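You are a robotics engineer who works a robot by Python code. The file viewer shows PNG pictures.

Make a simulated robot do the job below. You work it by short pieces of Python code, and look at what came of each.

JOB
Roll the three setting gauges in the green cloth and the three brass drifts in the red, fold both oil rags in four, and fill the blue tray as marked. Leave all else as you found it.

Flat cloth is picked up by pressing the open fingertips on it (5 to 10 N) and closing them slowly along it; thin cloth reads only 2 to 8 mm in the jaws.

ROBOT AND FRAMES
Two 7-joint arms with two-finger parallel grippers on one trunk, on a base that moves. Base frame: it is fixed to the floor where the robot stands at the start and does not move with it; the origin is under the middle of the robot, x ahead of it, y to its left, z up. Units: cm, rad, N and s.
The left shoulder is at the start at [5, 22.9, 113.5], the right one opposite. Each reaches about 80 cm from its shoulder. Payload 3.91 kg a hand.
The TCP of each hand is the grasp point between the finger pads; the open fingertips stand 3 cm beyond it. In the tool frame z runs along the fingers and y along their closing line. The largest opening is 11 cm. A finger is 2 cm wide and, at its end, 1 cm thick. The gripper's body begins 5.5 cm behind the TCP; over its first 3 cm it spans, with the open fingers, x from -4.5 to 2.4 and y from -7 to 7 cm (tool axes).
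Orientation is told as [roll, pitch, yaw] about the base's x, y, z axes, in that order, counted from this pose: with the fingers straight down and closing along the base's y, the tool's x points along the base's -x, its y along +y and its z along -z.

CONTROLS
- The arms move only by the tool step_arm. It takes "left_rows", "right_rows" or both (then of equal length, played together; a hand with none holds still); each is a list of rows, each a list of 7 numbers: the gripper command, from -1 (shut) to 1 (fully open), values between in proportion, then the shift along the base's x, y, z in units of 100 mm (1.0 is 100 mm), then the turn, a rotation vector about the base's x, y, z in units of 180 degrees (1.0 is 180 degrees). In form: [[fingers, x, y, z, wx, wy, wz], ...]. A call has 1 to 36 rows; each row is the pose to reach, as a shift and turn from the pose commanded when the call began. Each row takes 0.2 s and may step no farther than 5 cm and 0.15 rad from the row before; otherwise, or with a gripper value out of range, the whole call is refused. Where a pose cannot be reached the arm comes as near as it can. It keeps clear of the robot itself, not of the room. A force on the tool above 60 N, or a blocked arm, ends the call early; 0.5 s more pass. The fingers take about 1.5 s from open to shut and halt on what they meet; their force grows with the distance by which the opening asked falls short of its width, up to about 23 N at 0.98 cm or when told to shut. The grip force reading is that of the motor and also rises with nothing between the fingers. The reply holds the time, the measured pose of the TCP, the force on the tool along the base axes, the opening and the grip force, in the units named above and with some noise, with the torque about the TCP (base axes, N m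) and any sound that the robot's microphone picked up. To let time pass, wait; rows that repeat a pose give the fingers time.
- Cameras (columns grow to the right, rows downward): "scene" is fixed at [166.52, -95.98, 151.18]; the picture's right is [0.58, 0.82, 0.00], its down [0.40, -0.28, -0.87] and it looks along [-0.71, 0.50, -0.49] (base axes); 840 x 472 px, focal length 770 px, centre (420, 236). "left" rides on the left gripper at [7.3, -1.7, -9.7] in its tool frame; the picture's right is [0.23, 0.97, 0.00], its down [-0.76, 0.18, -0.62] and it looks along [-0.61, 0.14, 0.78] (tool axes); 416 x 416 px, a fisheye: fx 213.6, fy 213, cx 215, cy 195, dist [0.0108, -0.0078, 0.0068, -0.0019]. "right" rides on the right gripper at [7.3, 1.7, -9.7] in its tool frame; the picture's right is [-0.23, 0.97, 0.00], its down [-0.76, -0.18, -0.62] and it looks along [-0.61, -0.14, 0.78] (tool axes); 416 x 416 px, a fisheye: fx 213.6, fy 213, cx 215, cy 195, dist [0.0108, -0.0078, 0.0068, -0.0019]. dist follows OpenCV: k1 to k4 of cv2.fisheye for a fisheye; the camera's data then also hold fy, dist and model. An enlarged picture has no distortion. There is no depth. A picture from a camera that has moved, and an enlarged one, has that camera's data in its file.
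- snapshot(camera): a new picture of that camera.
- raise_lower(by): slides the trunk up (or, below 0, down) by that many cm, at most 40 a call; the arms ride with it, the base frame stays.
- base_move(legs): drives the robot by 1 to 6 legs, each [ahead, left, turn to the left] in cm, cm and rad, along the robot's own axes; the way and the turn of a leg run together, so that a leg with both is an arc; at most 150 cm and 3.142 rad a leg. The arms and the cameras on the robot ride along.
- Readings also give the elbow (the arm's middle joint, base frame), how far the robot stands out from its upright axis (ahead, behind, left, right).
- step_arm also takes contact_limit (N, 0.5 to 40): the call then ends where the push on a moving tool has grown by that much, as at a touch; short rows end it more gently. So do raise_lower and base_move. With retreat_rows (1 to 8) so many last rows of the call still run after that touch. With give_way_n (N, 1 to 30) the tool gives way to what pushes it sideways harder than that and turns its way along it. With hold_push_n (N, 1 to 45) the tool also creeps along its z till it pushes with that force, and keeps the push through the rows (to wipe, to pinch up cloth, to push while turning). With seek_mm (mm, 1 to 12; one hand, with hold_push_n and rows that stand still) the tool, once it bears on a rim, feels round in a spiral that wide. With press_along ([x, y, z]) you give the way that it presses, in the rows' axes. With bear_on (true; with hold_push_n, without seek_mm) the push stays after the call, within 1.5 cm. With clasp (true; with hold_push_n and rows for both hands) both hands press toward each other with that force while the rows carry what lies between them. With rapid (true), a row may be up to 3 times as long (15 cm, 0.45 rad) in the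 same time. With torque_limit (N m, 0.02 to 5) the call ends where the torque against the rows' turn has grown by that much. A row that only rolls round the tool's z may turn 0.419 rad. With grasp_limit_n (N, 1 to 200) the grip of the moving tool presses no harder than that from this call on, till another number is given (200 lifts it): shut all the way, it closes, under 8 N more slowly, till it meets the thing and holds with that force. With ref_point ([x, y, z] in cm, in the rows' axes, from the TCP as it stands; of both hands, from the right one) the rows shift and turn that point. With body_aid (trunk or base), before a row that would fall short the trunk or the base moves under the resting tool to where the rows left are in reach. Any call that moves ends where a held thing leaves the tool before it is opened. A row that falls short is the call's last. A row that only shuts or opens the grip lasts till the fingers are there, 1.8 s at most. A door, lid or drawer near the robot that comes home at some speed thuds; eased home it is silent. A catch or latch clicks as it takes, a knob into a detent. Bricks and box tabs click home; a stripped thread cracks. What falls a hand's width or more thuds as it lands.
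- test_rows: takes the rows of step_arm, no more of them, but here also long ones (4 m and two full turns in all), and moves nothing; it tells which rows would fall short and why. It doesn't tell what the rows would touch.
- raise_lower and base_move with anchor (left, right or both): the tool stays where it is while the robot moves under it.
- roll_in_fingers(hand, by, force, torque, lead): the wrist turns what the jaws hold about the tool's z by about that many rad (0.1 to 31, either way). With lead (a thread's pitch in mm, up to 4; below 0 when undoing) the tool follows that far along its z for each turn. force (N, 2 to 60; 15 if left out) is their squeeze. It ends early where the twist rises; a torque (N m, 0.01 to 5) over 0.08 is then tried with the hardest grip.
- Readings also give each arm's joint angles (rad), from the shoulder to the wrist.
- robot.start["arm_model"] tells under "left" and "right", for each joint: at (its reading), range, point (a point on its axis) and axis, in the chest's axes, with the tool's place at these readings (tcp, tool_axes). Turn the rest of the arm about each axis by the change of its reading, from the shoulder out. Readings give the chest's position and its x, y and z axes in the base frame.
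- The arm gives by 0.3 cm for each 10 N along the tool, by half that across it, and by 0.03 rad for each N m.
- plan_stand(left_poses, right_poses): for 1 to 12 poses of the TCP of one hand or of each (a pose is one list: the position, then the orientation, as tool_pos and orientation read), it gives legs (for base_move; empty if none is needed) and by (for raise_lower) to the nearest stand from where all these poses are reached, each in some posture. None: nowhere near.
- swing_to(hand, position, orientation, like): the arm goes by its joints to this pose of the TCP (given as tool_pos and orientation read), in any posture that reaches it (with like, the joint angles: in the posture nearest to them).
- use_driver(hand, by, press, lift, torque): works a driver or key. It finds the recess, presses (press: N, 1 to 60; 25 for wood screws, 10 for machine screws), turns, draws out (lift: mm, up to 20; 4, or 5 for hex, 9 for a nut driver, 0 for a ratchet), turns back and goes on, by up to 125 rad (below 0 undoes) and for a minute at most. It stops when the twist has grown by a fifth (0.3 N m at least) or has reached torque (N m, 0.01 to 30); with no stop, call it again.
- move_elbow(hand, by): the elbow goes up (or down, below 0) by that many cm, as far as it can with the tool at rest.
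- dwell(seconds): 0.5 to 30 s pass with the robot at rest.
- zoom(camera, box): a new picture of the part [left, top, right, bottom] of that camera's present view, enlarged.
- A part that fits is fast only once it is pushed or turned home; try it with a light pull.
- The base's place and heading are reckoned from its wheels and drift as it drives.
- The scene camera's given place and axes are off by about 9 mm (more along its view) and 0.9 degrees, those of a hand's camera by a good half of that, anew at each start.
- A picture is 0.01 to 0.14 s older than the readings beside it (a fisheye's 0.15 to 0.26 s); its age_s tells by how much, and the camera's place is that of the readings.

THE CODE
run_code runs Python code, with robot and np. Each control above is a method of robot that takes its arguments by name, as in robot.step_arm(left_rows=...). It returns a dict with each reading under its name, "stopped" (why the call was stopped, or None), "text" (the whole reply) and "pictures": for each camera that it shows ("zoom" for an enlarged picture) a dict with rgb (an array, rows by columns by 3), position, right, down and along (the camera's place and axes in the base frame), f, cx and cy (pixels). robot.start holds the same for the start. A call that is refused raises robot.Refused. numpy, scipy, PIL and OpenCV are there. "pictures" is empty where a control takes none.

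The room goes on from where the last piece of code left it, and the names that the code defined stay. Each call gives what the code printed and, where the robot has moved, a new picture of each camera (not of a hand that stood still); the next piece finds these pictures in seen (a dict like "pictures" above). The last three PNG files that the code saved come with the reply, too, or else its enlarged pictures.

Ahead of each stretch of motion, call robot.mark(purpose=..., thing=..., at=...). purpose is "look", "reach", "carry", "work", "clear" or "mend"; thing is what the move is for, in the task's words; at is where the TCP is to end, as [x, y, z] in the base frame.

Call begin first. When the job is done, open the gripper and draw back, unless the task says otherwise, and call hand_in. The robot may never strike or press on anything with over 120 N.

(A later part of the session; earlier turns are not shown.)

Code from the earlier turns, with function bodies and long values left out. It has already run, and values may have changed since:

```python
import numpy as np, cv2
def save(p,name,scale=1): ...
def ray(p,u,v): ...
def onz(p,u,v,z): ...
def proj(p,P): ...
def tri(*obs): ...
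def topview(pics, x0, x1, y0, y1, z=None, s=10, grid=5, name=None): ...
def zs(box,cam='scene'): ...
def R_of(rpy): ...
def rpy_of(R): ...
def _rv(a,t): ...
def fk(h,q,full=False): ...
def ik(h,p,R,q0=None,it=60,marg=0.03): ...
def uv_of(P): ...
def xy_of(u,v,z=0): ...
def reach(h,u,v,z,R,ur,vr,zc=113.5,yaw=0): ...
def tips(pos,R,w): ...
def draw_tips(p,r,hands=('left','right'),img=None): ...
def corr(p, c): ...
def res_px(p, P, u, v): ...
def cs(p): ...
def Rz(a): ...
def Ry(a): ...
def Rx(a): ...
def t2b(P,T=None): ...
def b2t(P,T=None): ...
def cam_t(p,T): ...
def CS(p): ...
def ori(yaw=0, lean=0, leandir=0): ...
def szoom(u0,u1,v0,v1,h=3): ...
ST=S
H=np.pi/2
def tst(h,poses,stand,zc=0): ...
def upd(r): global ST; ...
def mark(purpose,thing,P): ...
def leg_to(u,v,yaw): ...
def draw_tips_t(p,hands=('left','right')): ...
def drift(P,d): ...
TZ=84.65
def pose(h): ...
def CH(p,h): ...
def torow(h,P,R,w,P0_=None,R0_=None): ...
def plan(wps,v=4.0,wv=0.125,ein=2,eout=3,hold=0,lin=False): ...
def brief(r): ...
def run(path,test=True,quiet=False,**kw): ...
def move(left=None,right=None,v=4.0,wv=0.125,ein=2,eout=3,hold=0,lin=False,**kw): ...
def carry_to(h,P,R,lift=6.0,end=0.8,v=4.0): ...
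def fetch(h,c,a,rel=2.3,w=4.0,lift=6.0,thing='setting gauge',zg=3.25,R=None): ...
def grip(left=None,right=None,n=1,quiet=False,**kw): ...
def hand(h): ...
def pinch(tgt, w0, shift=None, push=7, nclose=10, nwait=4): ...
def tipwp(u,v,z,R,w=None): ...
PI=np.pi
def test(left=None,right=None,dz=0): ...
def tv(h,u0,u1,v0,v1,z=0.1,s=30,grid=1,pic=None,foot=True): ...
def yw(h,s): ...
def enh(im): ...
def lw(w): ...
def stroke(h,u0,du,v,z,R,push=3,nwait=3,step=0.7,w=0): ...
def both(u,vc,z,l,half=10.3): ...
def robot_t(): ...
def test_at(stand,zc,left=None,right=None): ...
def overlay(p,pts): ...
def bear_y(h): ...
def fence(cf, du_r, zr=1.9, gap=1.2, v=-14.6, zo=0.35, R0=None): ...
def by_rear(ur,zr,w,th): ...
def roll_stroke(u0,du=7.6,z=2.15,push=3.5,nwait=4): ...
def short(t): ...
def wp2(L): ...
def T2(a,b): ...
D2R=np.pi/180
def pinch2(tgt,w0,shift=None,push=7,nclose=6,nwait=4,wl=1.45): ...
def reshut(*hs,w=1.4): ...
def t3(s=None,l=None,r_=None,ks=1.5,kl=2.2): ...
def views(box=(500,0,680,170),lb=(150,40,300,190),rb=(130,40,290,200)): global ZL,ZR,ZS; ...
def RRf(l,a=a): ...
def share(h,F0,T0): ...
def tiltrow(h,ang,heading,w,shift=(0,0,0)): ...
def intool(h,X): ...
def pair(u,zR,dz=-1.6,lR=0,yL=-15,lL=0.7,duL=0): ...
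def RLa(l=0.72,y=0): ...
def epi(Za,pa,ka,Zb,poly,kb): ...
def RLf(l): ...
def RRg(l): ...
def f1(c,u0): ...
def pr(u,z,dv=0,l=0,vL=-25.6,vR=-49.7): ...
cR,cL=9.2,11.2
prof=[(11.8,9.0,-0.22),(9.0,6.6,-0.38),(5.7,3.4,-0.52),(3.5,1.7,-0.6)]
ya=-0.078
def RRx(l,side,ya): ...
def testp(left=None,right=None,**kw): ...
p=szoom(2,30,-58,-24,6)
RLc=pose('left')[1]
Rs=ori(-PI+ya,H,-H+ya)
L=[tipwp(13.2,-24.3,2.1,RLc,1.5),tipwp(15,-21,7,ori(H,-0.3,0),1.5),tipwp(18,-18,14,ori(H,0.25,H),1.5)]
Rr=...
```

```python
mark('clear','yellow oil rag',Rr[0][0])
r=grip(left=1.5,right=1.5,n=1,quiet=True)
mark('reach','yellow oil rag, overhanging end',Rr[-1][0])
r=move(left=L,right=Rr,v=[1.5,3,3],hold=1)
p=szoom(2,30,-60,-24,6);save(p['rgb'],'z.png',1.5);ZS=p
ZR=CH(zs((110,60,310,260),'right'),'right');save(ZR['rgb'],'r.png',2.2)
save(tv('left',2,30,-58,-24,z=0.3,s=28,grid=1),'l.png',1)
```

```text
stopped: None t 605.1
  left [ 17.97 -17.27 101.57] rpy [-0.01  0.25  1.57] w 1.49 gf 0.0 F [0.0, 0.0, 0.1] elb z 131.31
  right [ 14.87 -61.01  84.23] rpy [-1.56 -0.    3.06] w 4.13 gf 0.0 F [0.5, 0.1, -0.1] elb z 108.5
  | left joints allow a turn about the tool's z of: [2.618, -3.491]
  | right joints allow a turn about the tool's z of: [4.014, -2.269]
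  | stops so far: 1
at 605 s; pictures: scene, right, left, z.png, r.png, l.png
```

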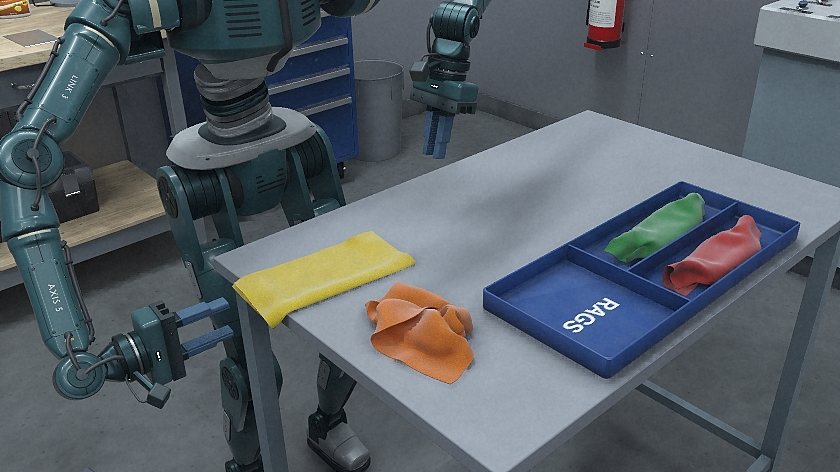

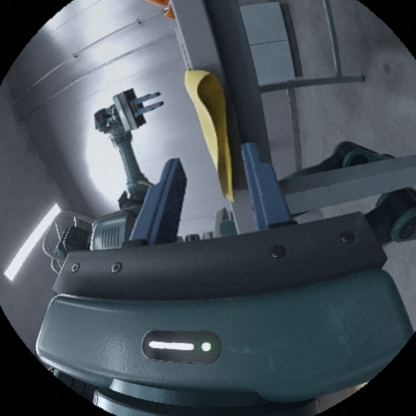

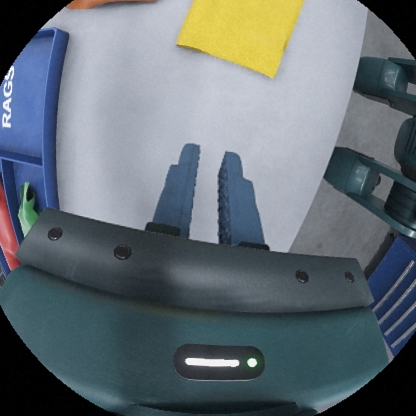

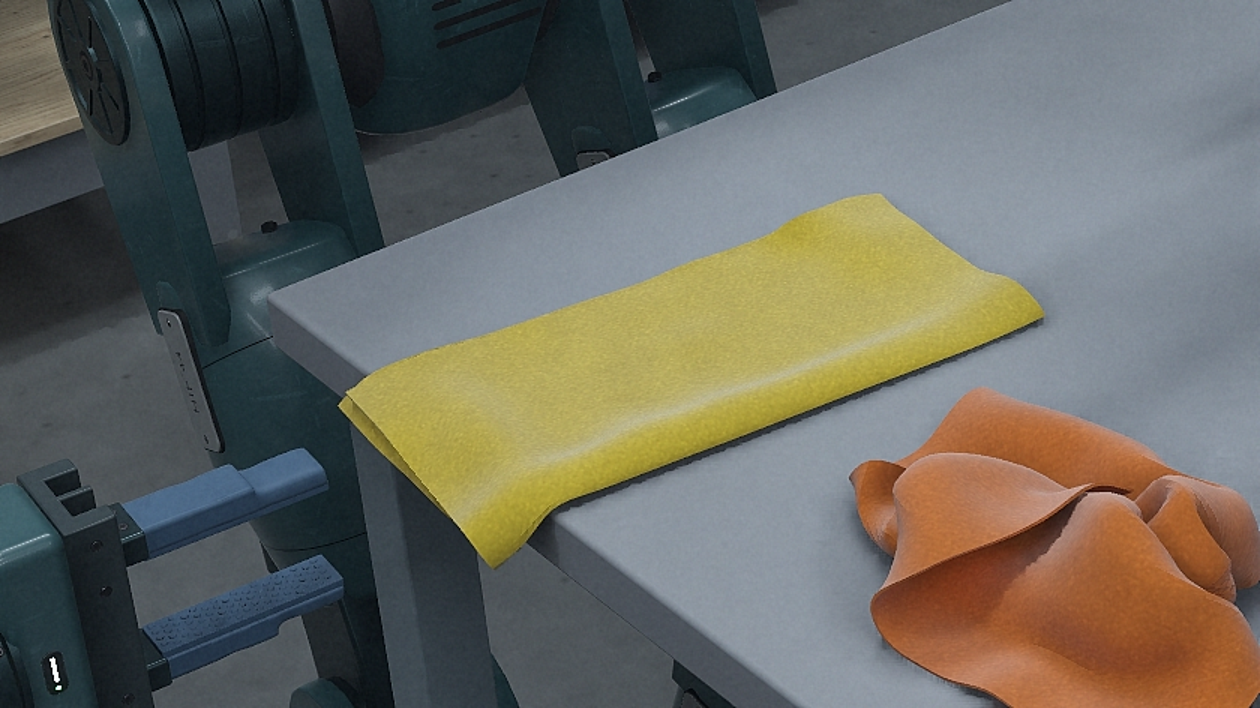

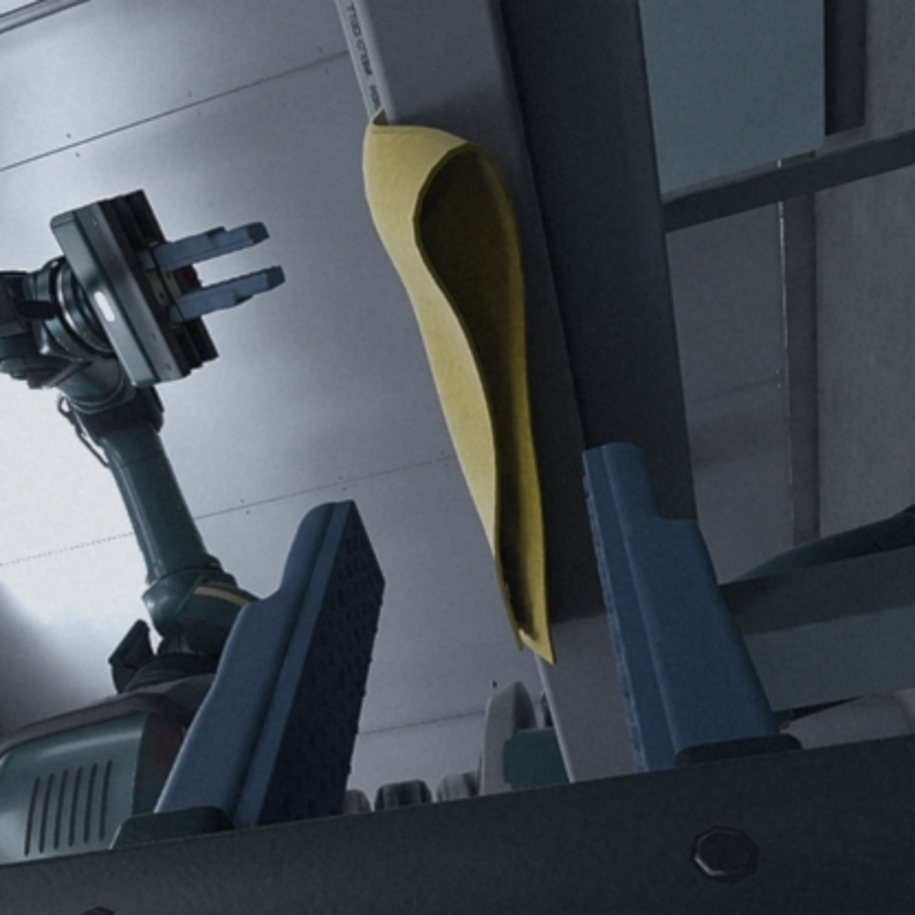

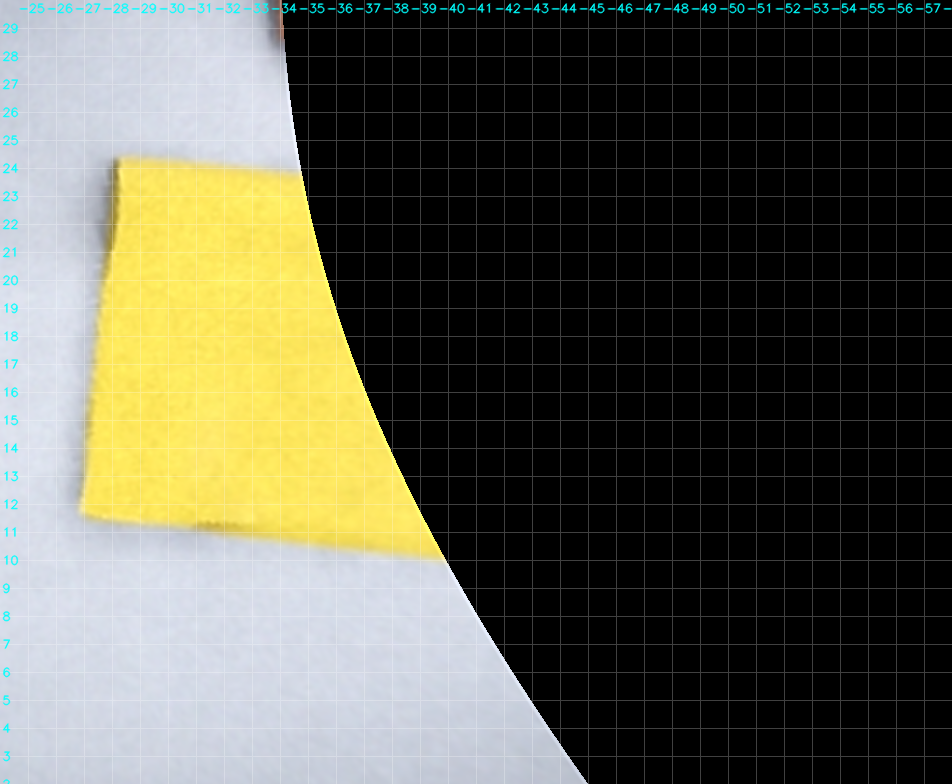

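```python
for s,r_ in (((338,406),(553,662)),((346,393),(521,650)),((496,568),(476,146))):
    X,e=t3(s,None,r_);print(X,e,intool('right',X))
top_s=[(346,393),(400,450),(440,500),(470,545),(485,560)]
for q in [(497,520),(490,420),(465,330),(420,245)]:
    b=epi(ZR,q,2.2,ZS,top_s,1.5);print('top',b,intool('right',b[1]))
low_s=[(338,406),(390,456),(440,505),(470,540)]
for q in [(543,560),(533,460),(526,380)]:
    b=epi(ZR,q,2.2,ZS,low_s,1.5);print('low',b,intool('right',b[1]))
p=CS(zs((160,260,320,350)));im=draw_tips_t(p,['right']);save(im,'z.png',1.5)
im=np.ascontiguousarray(ZR['rgb']).astype(np.uint8).copy();im=cv2.resize(im,None,fx=2.2,fy=2.2)
for z,c in ((0,(255,0,255)),(-2.5,(0,255,255))):
    Q=np.array([[u,-51.3,TZ+z] for u in (0,10,20,30)]);cv2.polylines(im,[np.round(proj(ZR,Q)*2.2).astype(np.int32)],False,c,1,cv2.LINE_AA)
save(im,'r.png',1)
```

```text
[  8.15 -52.68  -0.95] [0.3, 0.3] [-7.39  0.48  4.75]
[  8.67 -52.5   -0.12] [0.32, 0.32] [-6.89 -0.35  4.96]
[ 21.05 -53.17  -1.9 ] [0.37, 0.37] [5.51 1.4  5.34]
top (0.0, array([ 12.72, -52.81,  -0.19]), array([383.38, 432.46])) [-2.83 -0.29  4.99]
top (0.02, array([ 15.35, -52.96,  -0.61]), array([415.38, 469.23])) [-0.19  0.13  5.06]
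top (0.01, array([ 17.56, -53.33,  -0.59]), array([436.92, 496.15])) [2.05 0.1  4.87]
top (0.0, array([ 19.45, -53.89,  -0.14]), array([448.46, 512.69])) [ 3.97 -0.35  4.46]
low (0.01, array([ 11.27, -52.73,  -1.13]), array([370.  , 436.77])) [-4.27  0.66  4.95]
low (0.01, array([ 14.09, -52.78,  -1.41]), array([405.38, 471.08])) [-1.46  0.93  5.14]
low (0.01, array([ 16.04, -52.8 ,  -1.64]), array([431.03, 496.21])) [0.49 1.15 5.28]
at 605 s; pictures: z.png, r.png
```

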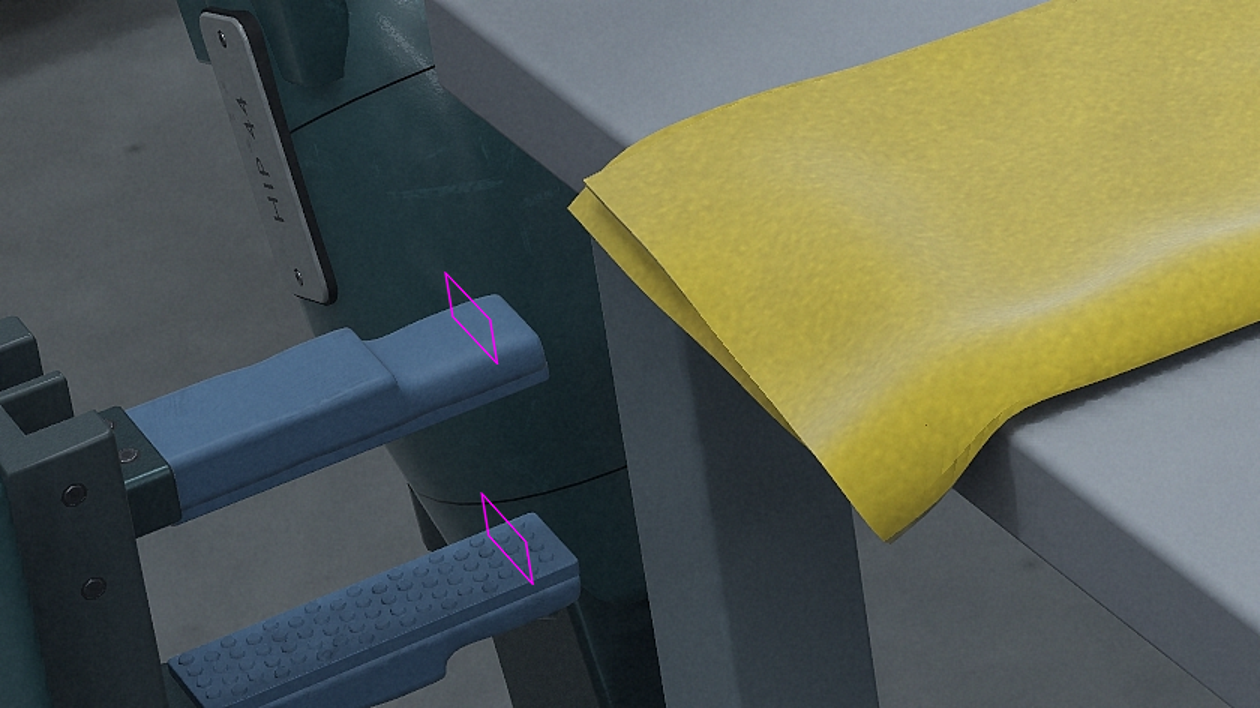

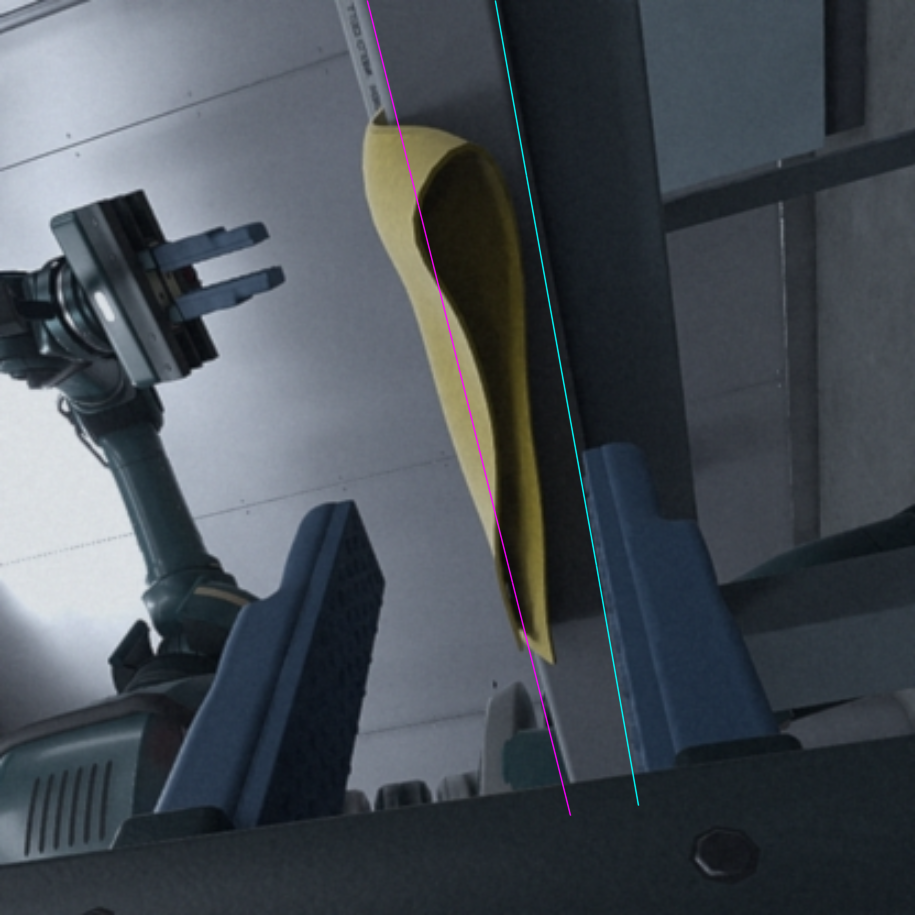

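```python
from scipy.optimize import least_squares
P,R=pose('right');w=ST['right_grip_width']
tp=[(P+R@np.array([1,-w/2,3]),(549,378)),(P+R@np.array([-1,w/2,3]),(535,514)),(P+R@np.array([1,w/2,3]),(578,560))]
prs=[((338,406),(553,662)),((346,393),(521,650))]
def res(d):
    o=[]
    for X,q in tp: o+=list((proj(p,(X+d)[None])[0]*1.5-np.array(q))/65)
    Z2=dict(ZR);Z2['position']=ZR['position']+d
    for s,r_ in prs:
        o1,d1=ray(ZS,s[0]/1.5,s[1]/1.5);o2,d2=ray(Z2,r_[0]/2.2,r_[1]/2.2);n=np.cross(d1,d2);o.append((o2-o1)@n/np.linalg.norm(n))
    return np.r_[o,0.15*d]
s=least_squares(res,np.zeros(3));print(s.x,res(s.x))
d=s.x;Z2=dict(ZR);Z2['position']=ZR['position']+d
for s_,r_ in prs+[((496,568),(476,146))]:
    X,e=tri((ZS,s_[0]/1.5,s_[1]/1.5),(Z2,r_[0]/2.2,r_[1]/2.2));print(X-[0,0,TZ],e,R.T@(X-P-d)-[0,0,3])
# table edge in scene frame
for q in [(1017,428),(1260,600),(630,147),(432,0)]: print(onz(p,q[0]/1.5,q[1]/1.5,TZ))
# table top edge from the right camera alone
for q in [(380,110),(352,0),(572,782),(545,690)]:
    o,dd=ray(Z2,q[0]/2.2,q[1]/2.2);t=(-50.9-o[1])/dd[1];print(o+dd*t-[0,0,TZ])
for q in [(502,0),(583,450)]:
    o,dd=ray(Z2,q[0]/2.2,q[1]/2.2);t=(-50.9-o[1])/dd[1];print('bot',o+dd*t-[0,0,TZ])
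```

```text
[ 0.82  0.47 -0.09] [-0.12 -0.04 -0.16 -0.14 -0.14 -0.1   0.22  0.17  0.12  0.07 -0.01]
[  8.93 -52.72  -0.83] [0.11, 0.11] [-7.38  0.28  4.23]
[  9.44 -52.53  -0.01] [0.09, 0.09] [-6.9  -0.54  4.45]
[ 21.68 -53.39  -1.77] [0.07, 0.07] [5.38 1.19 4.63]
[ 22.58 -50.9   84.65]
[ 30.16 -50.67  84.65]
[  8.81 -51.19  84.65]
[  0.79 -51.3   84.65]
[ 22.7  -50.9    0.19]
[ 24.56 -50.9    0.19]
[  2.5  -50.9   -0.46]
[  6.71 -50.9   -0.3 ]
bot [ 23.86 -50.9   -2.72]
bot [ 14.35 -50.9   -2.79]
at 605 s; pictures: none, as the robot has not moved
```

```python
P,R=pose('right')
P1=P+R@np.array([-0.9,-0.3,3.6]);Pn=P+R@np.array([-0.9,-0.4,6.1])
mark('reach','yellow oil rag, overhanging end',Pn)
r=move(right=[(P1,R,4.1),(Pn,R,4.1)],v=[1.0,0.5],contact_limit=2.5)
p=CS(zs((200,255,320,335)));save(p['rgb'],'z.png',1.5)
ZR=CH(zs((150,90,290,230),'right'),'right');save(ZR['rgb'],'r.png',2.2)
```

```text
stopped: None t 608.4
  left [ 17.96 -17.27 101.57] rpy [-0.01  0.25  1.57] w 1.49 gf 0.1 F [0.1, 0.0, 0.1] elb z 131.31
  right [ 14.41 -54.84  84.57] rpy [-1.56  0.    3.06] w 4.13 gf 0.1 F [0.3, 0.1, -0.3] elb z 109.21
  | right joints allow a turn about the tool's z of: [4.189, -2.269]
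  | stops so far: 1
at 608 s; pictures: scene, right, z.png, r.png
```

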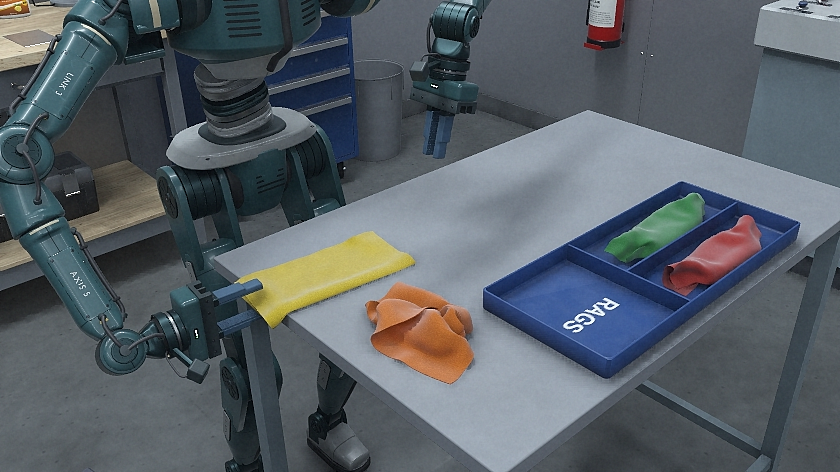

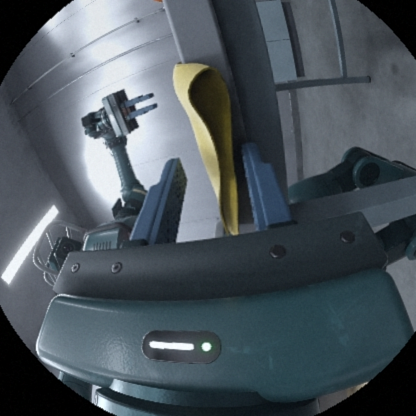

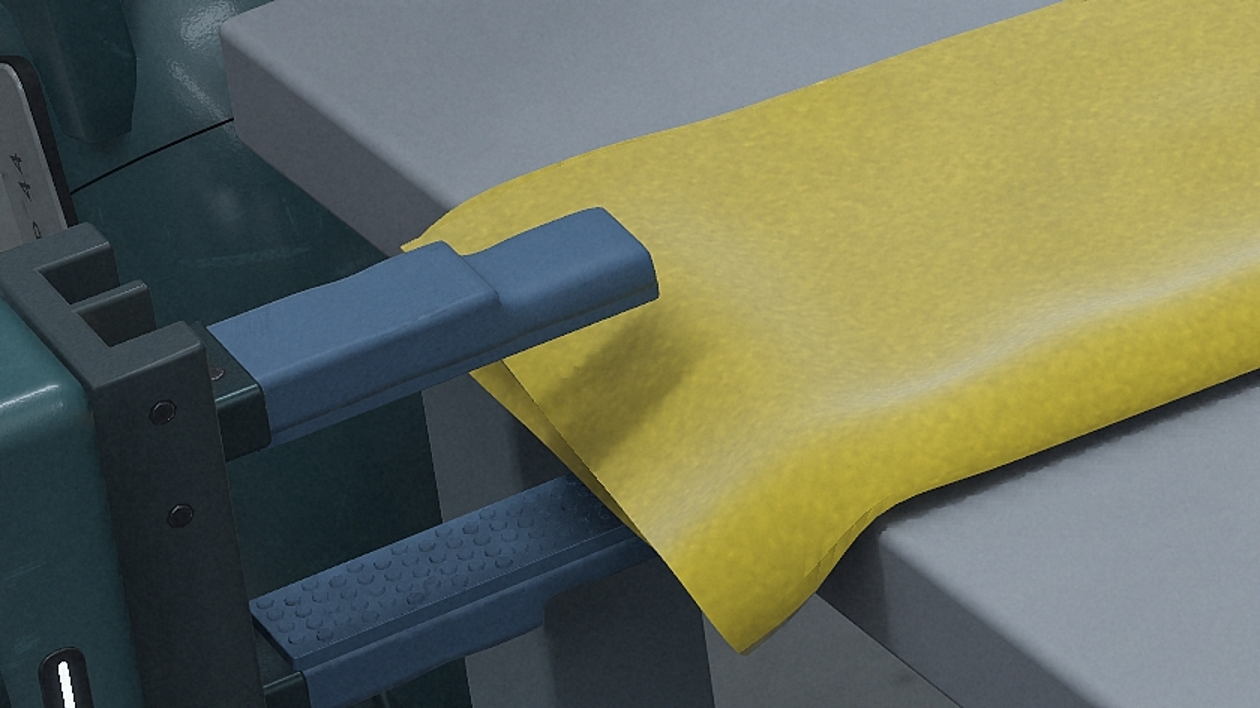

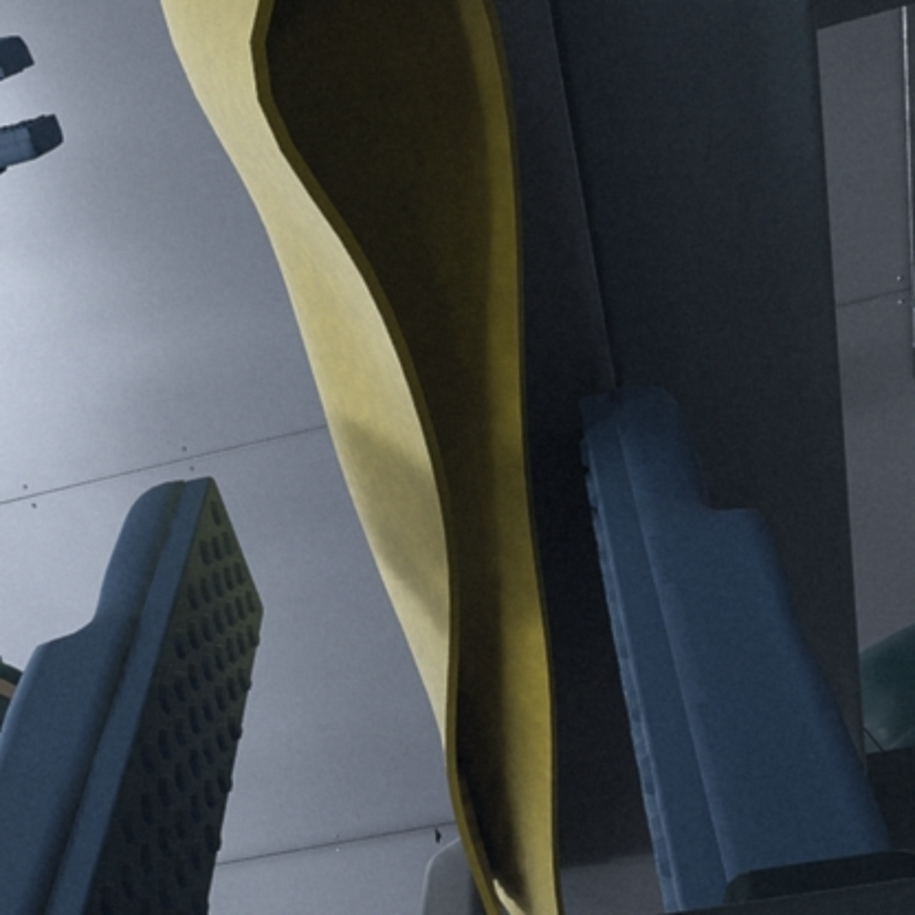

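```python
P,R=pose('right')
rows=[(P+np.array([0,0.1,0.3])*k,R,w) for k,w in ((0.1,3.4),(0.2,2.8),(0.4,2.2),(0.6,1.6),(0.9,0),(1,0),(1,0),(1,0))]
r=run({'right':rows},test=False)
p=CS(zs((200,255,320,335)));save(p['rgb'],'z.png',1.5)
ZR=CH(zs((150,90,290,230),'right'),'right');save(ZR['rgb'],'r.png',2.2)
```

```text
stopped: None t 611.0
  left [ 17.96 -17.27 101.57] rpy [-0.01  0.25  1.57] w 1.49 gf 0.1 F [0.2, 0.0, 0.1] elb z 131.31
  right [ 14.47 -54.74  84.86] rpy [-1.56  0.    3.06] w 0.27 gf 23.1 F [0.5, -0.2, 0.5] elb z 109.4
  | right joints allow a turn about the tool's z of: [4.189, -2.269]
  | stops so far: 1
at 611 s; pictures: scene, right, z.png, r.png
```

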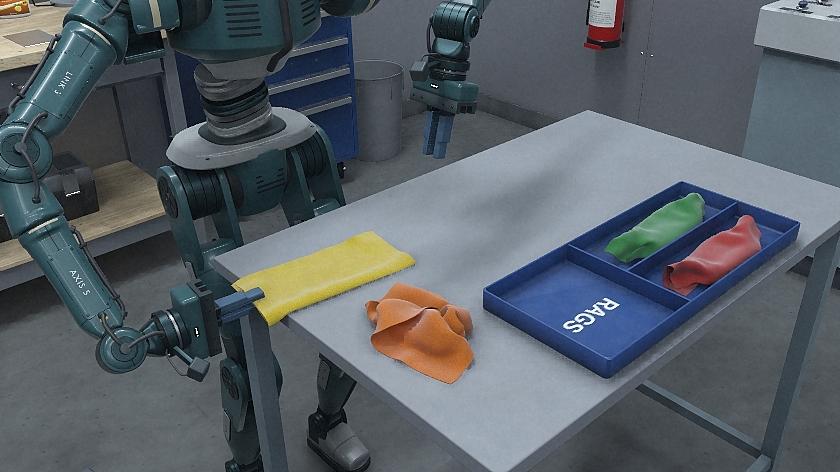

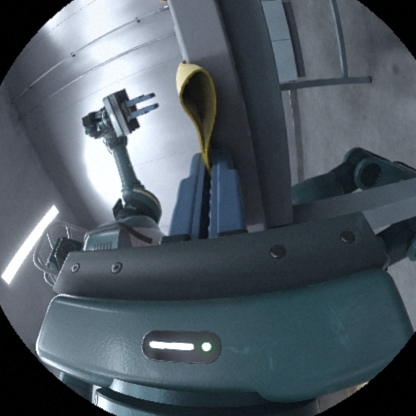

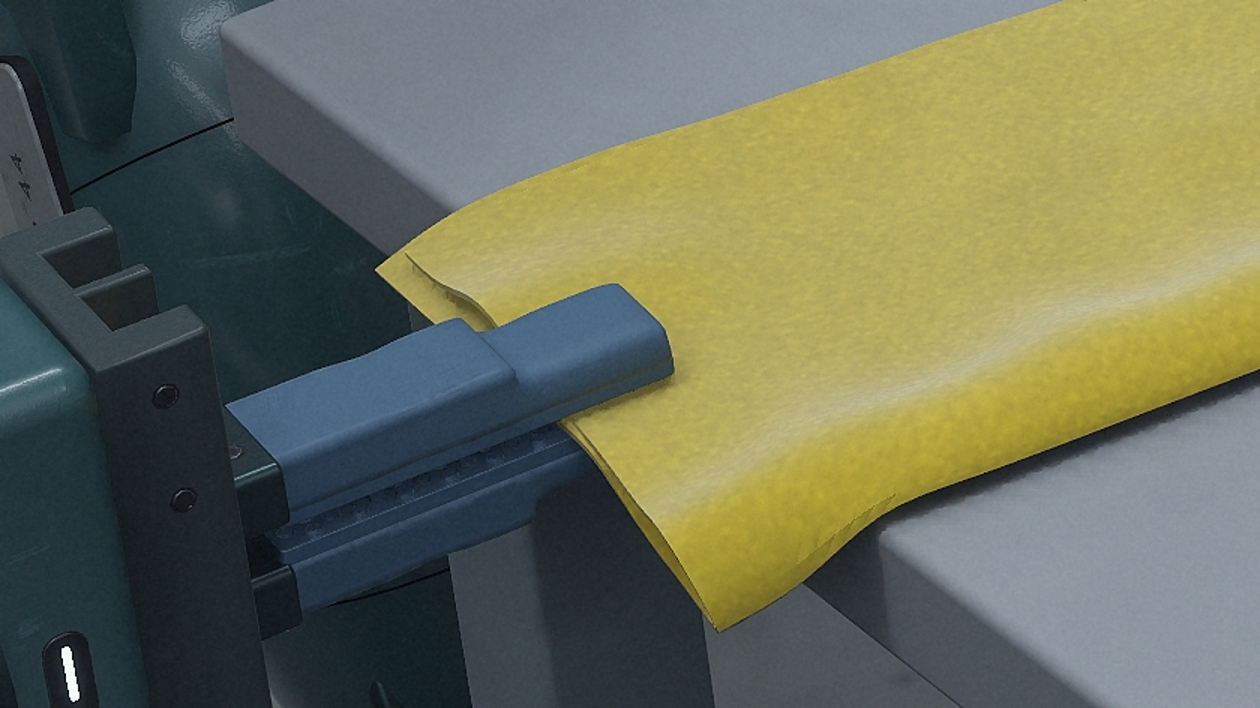

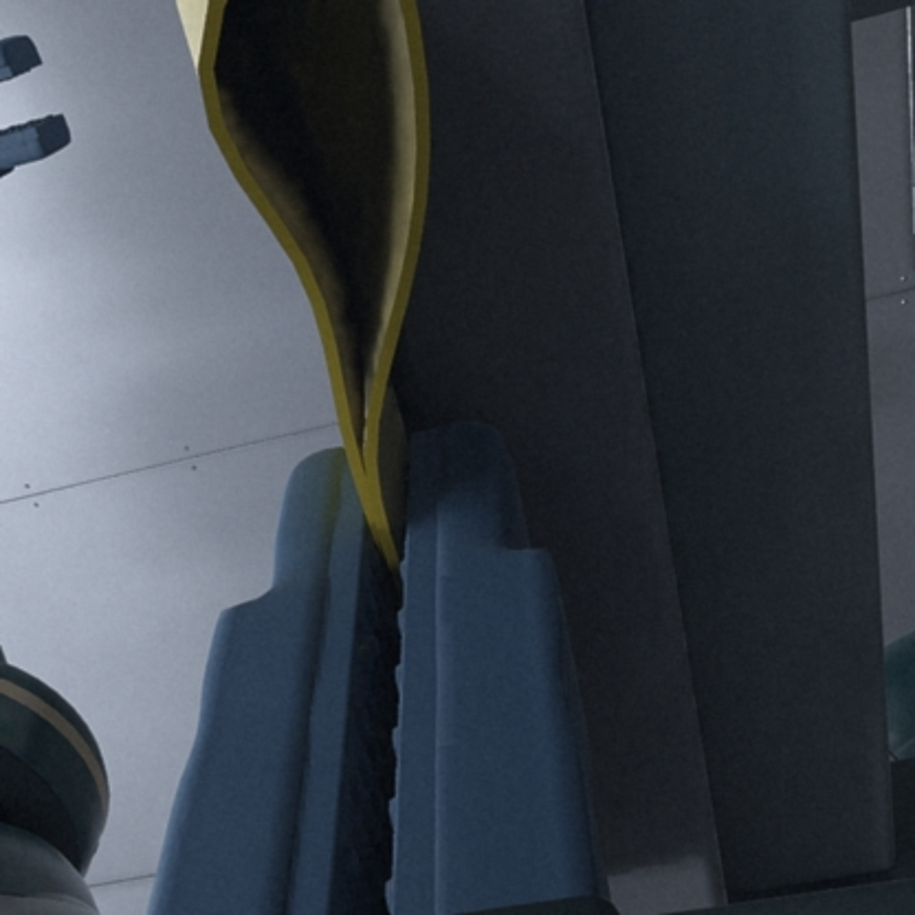

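```python
y0=-PI+ya
Rr=[tipwp(14.8,-52.0,3.2,ori(y0,1.45,-H+ya),0),tipwp(15.3,-49,10,ori(y0,1.0,-H+ya),0),tipwp(16.5,-43,18,ori(y0,0.55,-H+ya),0),tipwp(18.5,-36,25.5,ori(y0+0.15,0.2,-H),0),tipwp(25,-30,31,ori(-H,0,0),0)]
L=[tipwp(18,-16,15,ori(H,0.3,H),1.5),tipwp(19,-11,17,ori(H,0.5,H),1.5),tipwp(21,-5,19,ori(H,0.7,H),1.5),tipwp(23,-1,20,ori(H,0.9,H),1.5),tipwp(25,1,20,ori(H,1.05,H),1.5)]
mark('carry','yellow oil rag',Rr[-1][0])
r=move(left=L,right=Rr,v=[1.3,2,2.2,2.4,2.4],wv=0.11,hold=4)
views(box=(250,60,470,290),lb=(120,0,320,200),rb=(110,20,310,220))
```

```text
stopped: None t 619.5
  left [ 24.97   3.61 106.13] rpy [-0.    1.05  1.57] w 1.49 gf 0.0 F [0.3, -0.4, 0.2] elb z 123.99
  right [ 25.01 -30.02 118.63] rpy [-0.    0.   -1.57] w 0.27 gf 23.0 F [0.4, 0.3, -0.6] elb z 134.59
  | left joints allow a turn about the tool's z of: [1.222, -4.887]
  | right joints allow a turn about the tool's z of: [3.84, -2.618]
  | stops so far: 1
at 620 s; pictures: scene, right, left, z.png, l.png, r.png
```

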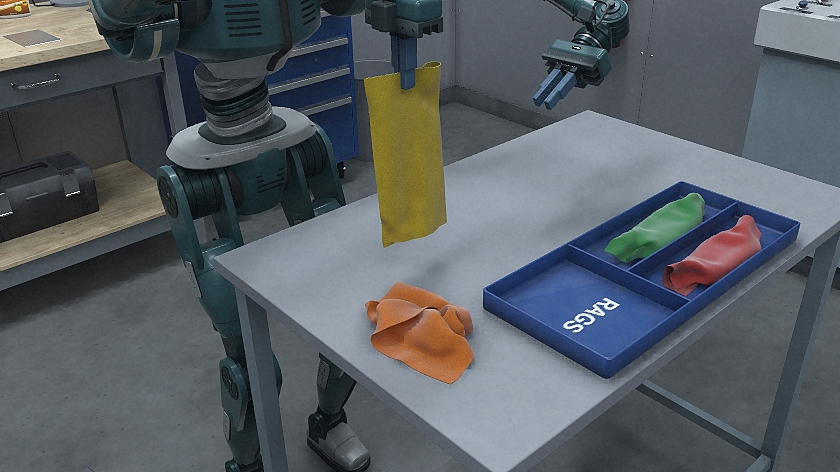

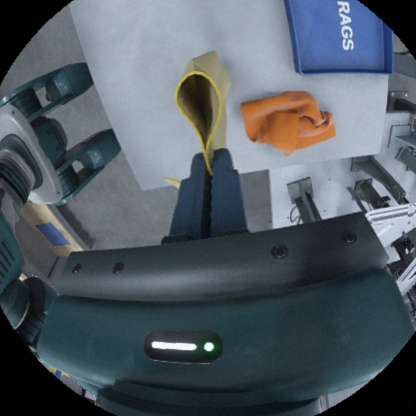

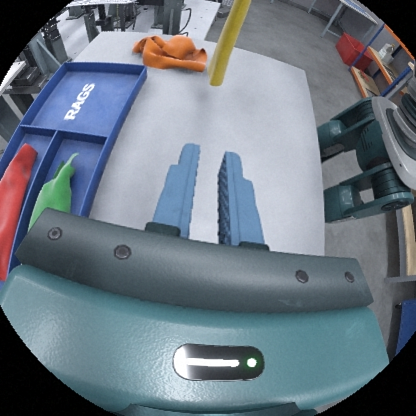

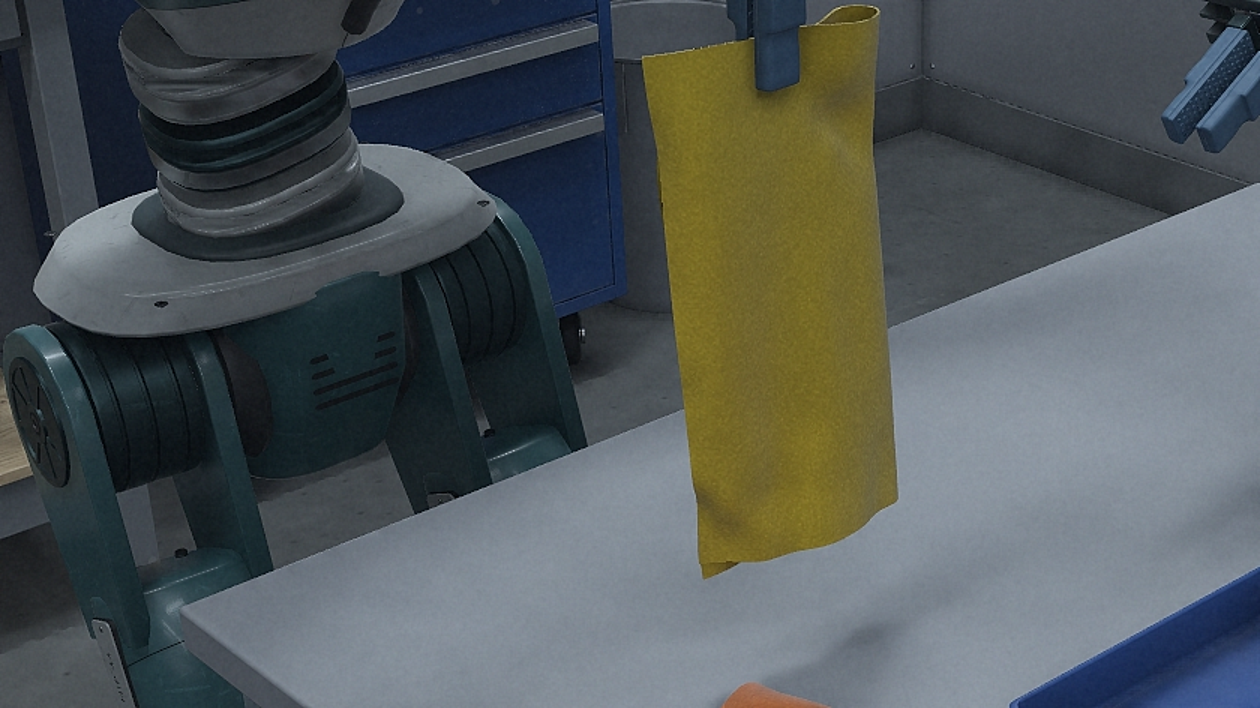

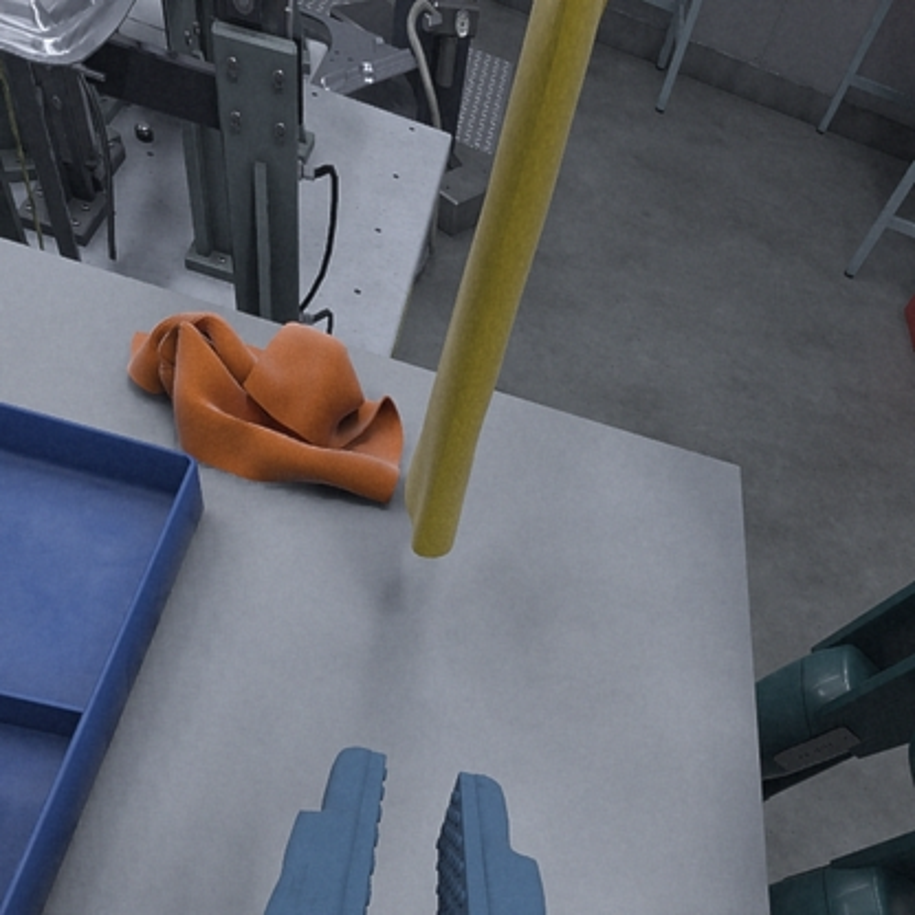

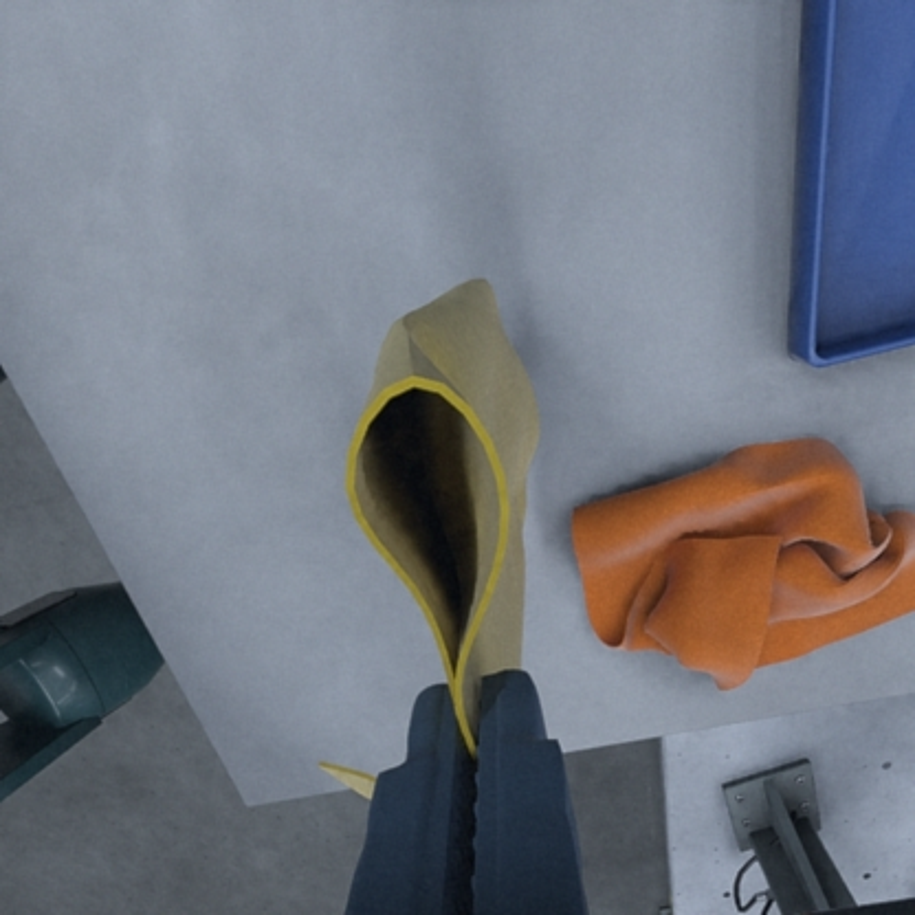

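```python
vv=-20.5
def trayW(um,lm=-0.55): return [tipwp(38,vv,29,RRg(0),0),tipwp(44,vv,26.5,RRg(-0.1),0),tipwp(47,vv,24,RRg(-0.2),0),tipwp(52,vv,19.5,RRg(-0.4),0),tipwp(um,vv,11,RRg(lm),0),tipwp(55,vv,8,RRg(-0.6),0),tipwp(51,vv,4,RRg(-0.6),0),tipwp(48.5,vv,2,RRg(-0.6),0)]
for st in [(-13.7,-14,0),(-13.7,-5,0),(-13.7,-14,0.2)]:
  for zc in (124.1,114):
    for um in (60,58):
        t=short(test_at(np.array(st),zc,None,trayW(um)));print(st,zc,um,t[:150])
        if t=='OK': break
```

```text
(-13.7, -14, 0) 124.1 60 OK
(-13.7, -14, 0) 114 60 OK
(-13.7, -5, 0) 124.1 60 OK
(-13.7, -5, 0) 114 60 OK
(-13.7, -14, 0.2) 124.1 60 OK
(-13.7, -14, 0.2) 114 60 OK
at 620 s; pictures: scene
```

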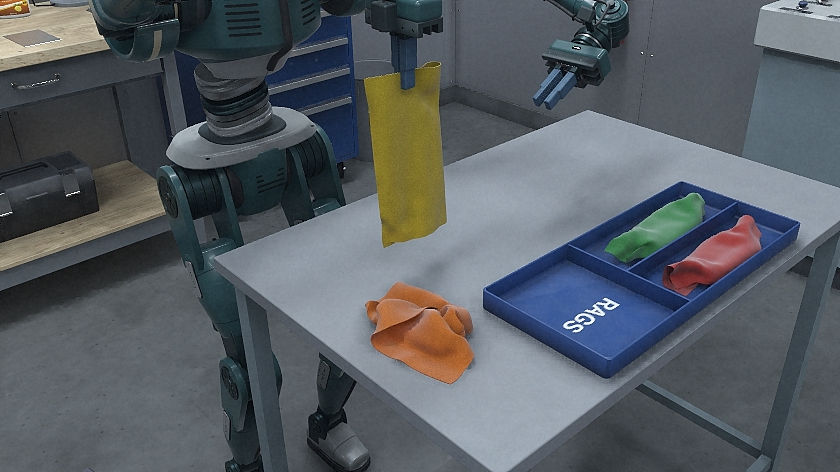

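```python
for st in [(-21.7,-29,0),(-18,-24,0),(-16,-21,0),(-14.5,-19,0)]:
    for um,lm in ((62,-0.55),(60,-0.55),(60,-0.75),(58,-0.55),(56,-0.55),(54,-0.55)):
        W=trayW(um,lm)
        if um<57: W=W[:5]
        t=short(test_at(np.array(st),124.1,None,W));print(st,um,lm,t[:130])
        if t=='OK': break
```

```text
(-21.7, -29, 0) 62 -0.55 right hand would fall short: row 5, 6, 7, 8, 9, 10, 11, 12, 13, 14, 15, 16, 17, 18, 19 (row 5: joint 2 at its end (1 is at the sho
(-21.7, -29, 0) 60 -0.55 right hand would fall short: row 5, 6, 7, 8, 9, 10, 11, 12, 13, 14, 15, 16, 17, 18 (row 5: joint 2 at its end (1 is at the shoulde
(-21.7, -29, 0) 60 -0.75 right hand would fall short: row 5, 6, 7, 8, 9, 10, 11, 12, 13, 14, 15, 16, 17, 18 (row 5: joint 2 at its end (1 is at the shoulde
(-21.7, -29, 0) 58 -0.55 right hand would fall short: row 5, 6, 7, 8, 9, 10, 11, 12, 13, 14, 15, 16, 17 (row 5: joint 2 at its end (1 is at the shoulder); 
(-21.7, -29, 0) 56 -0.55 right hand would fall short: row 5, 6, 7, 8, 9, 10, 11, 12, 13 (row 5: joint 2 at its end (1 is at the shoulder); short by 3.7 cm 
(-21.7, -29, 0) 54 -0.55 right hand would fall short: row 5, 6, 7, 8, 9, 10, 11, 12, 13 (row 5: joint 2 at its end (1 is at the shoulder); short by 3.6 cm 
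(-18, -24, 0) 62 -0.55 right hand would fall short: row 5, 6, 7, 8, 9, 10, 11, 12, 13, 14 (row 5: the arm is stretched; short by 0.9 cm and 0.017 rad; an
(-18, -24, 0) 60 -0.55 right hand would fall short: row 5, 6, 7, 8, 9, 10, 11, 12, 13 (row 5: joint 2, 4 at its end (1 is at the shoulder); short by 1.1 
(-18, -24, 0) 60 -0.75 right hand would fall short: row 5, 6, 7, 8, 9, 10, 11, 12, 13 (row 5: the arm is stretched; short by 0.9 cm and 0.017 rad; anothe
(-18, -24, 0) 58 -0.55 right hand would fall short: row 6, 7, 8, 9, 10, 11, 12, 13 (row 6: joint 2, 4 at its end (1 is at the shoulder); short by 3.8 cm 
(-18, -24, 0) 56 -0.55 right hand would fall short: row 5, 6, 7, 8, 9, 10, 11, 12 (row 5: joint 2 at its end (1 is at the shoulder); short by 0.6 cm and 
(-18, -24, 0) 54 -0.55 right hand would fall short: row 6, 7, 8, 9, 10, 11, 12 (row 6: joint 2 at its end (1 is at the shoulder); short by 3.8 cm and 0.0
(-16, -21, 0) 62 -0.55 right hand would fall short: row 9, 10, 11, 12 (row 9: the arm is stretched; short by 3.9 cm and 0.035 rad; another posture of the
(-16, -21, 0) 60 -0.55 right hand would fall short: row 9, 10, 11 (row 9: the arm is stretched; short by 3.8 cm and 0.035 rad; another posture of the arm
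(-16, -21, 0) 60 -0.75 right hand would fall short: row 9, 10 (row 9: the arm is stretched; short by 3.0 cm and 0.087 rad; another posture of the arm rea
(-16, -21, 0) 58 -0.55 right hand would fall short: row 9, 10 (row 9: joint 2, 4 at its end (1 is at the shoulder); short by 3.2 cm and 0.035 rad; anothe
(-16, -21, 0) 56 -0.55 right hand would fall short: row 10, 11 (row 10: the arm is stretched; short by 1.0 cm and 0.017 rad; the last pose is in reach wi
(-16, -21, 0) 54 -0.55 OK
(-14.5, -19, 0) 62 -0.55 right hand would fall short: row 9, 10, 11 (row 9: the arm is stretched; short by 3.7 cm and 0.035 rad; another posture of the arm
(-14.5, -19, 0) 60 -0.55 right hand would fall short: row 9, 10 (row 9: the arm is stretched; short by 2.9 cm and 0.035 rad; another posture of the arm rea
(-14.5, -19, 0) 60 -0.75 OK
at 620 s; pictures: scene
```

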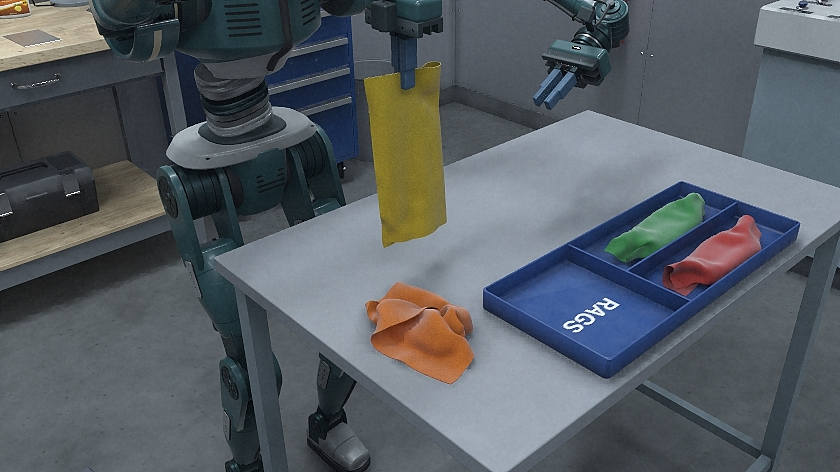

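```python
mark('carry','yellow oil rag',np.array([33,-13,TZ+34]))
r=upd(robot.base_move(legs=[leg_to(-13.8,-12,0)]));brief(r);print(robot_t())
p=CS(zs((400,0,680,200)));im=draw_tips_t(p,['left','right']);save(im,'z.png',1.5)
save(tv('right',36,68,-34,-4,z=3.3,s=26,grid=1,foot=False),'r.png',1)
p=szoom(38,66,-32,-6,4);save(topview(p,36,68,-34,-4,z=TZ+3.3,s=26,grid=1),'t.png',1)
```

```text
stopped: None t 622.3
  left [ 32.81  20.8  106.16] rpy [-0.    1.04  1.57] w 1.49 gf 0.0 F [0.4, 0.1, 0.4] elb z 124.0
  right [ 32.98 -12.79 118.62] rpy [-0.    0.   -1.56] w 0.27 gf 23.0 F [0.0, -0.2, -0.4] elb z 134.59
  | stops so far: 1
[-13.51 -11.24   0.  ]
at 624 s; pictures: scene, right, left, z.png, r.png, t.png
```

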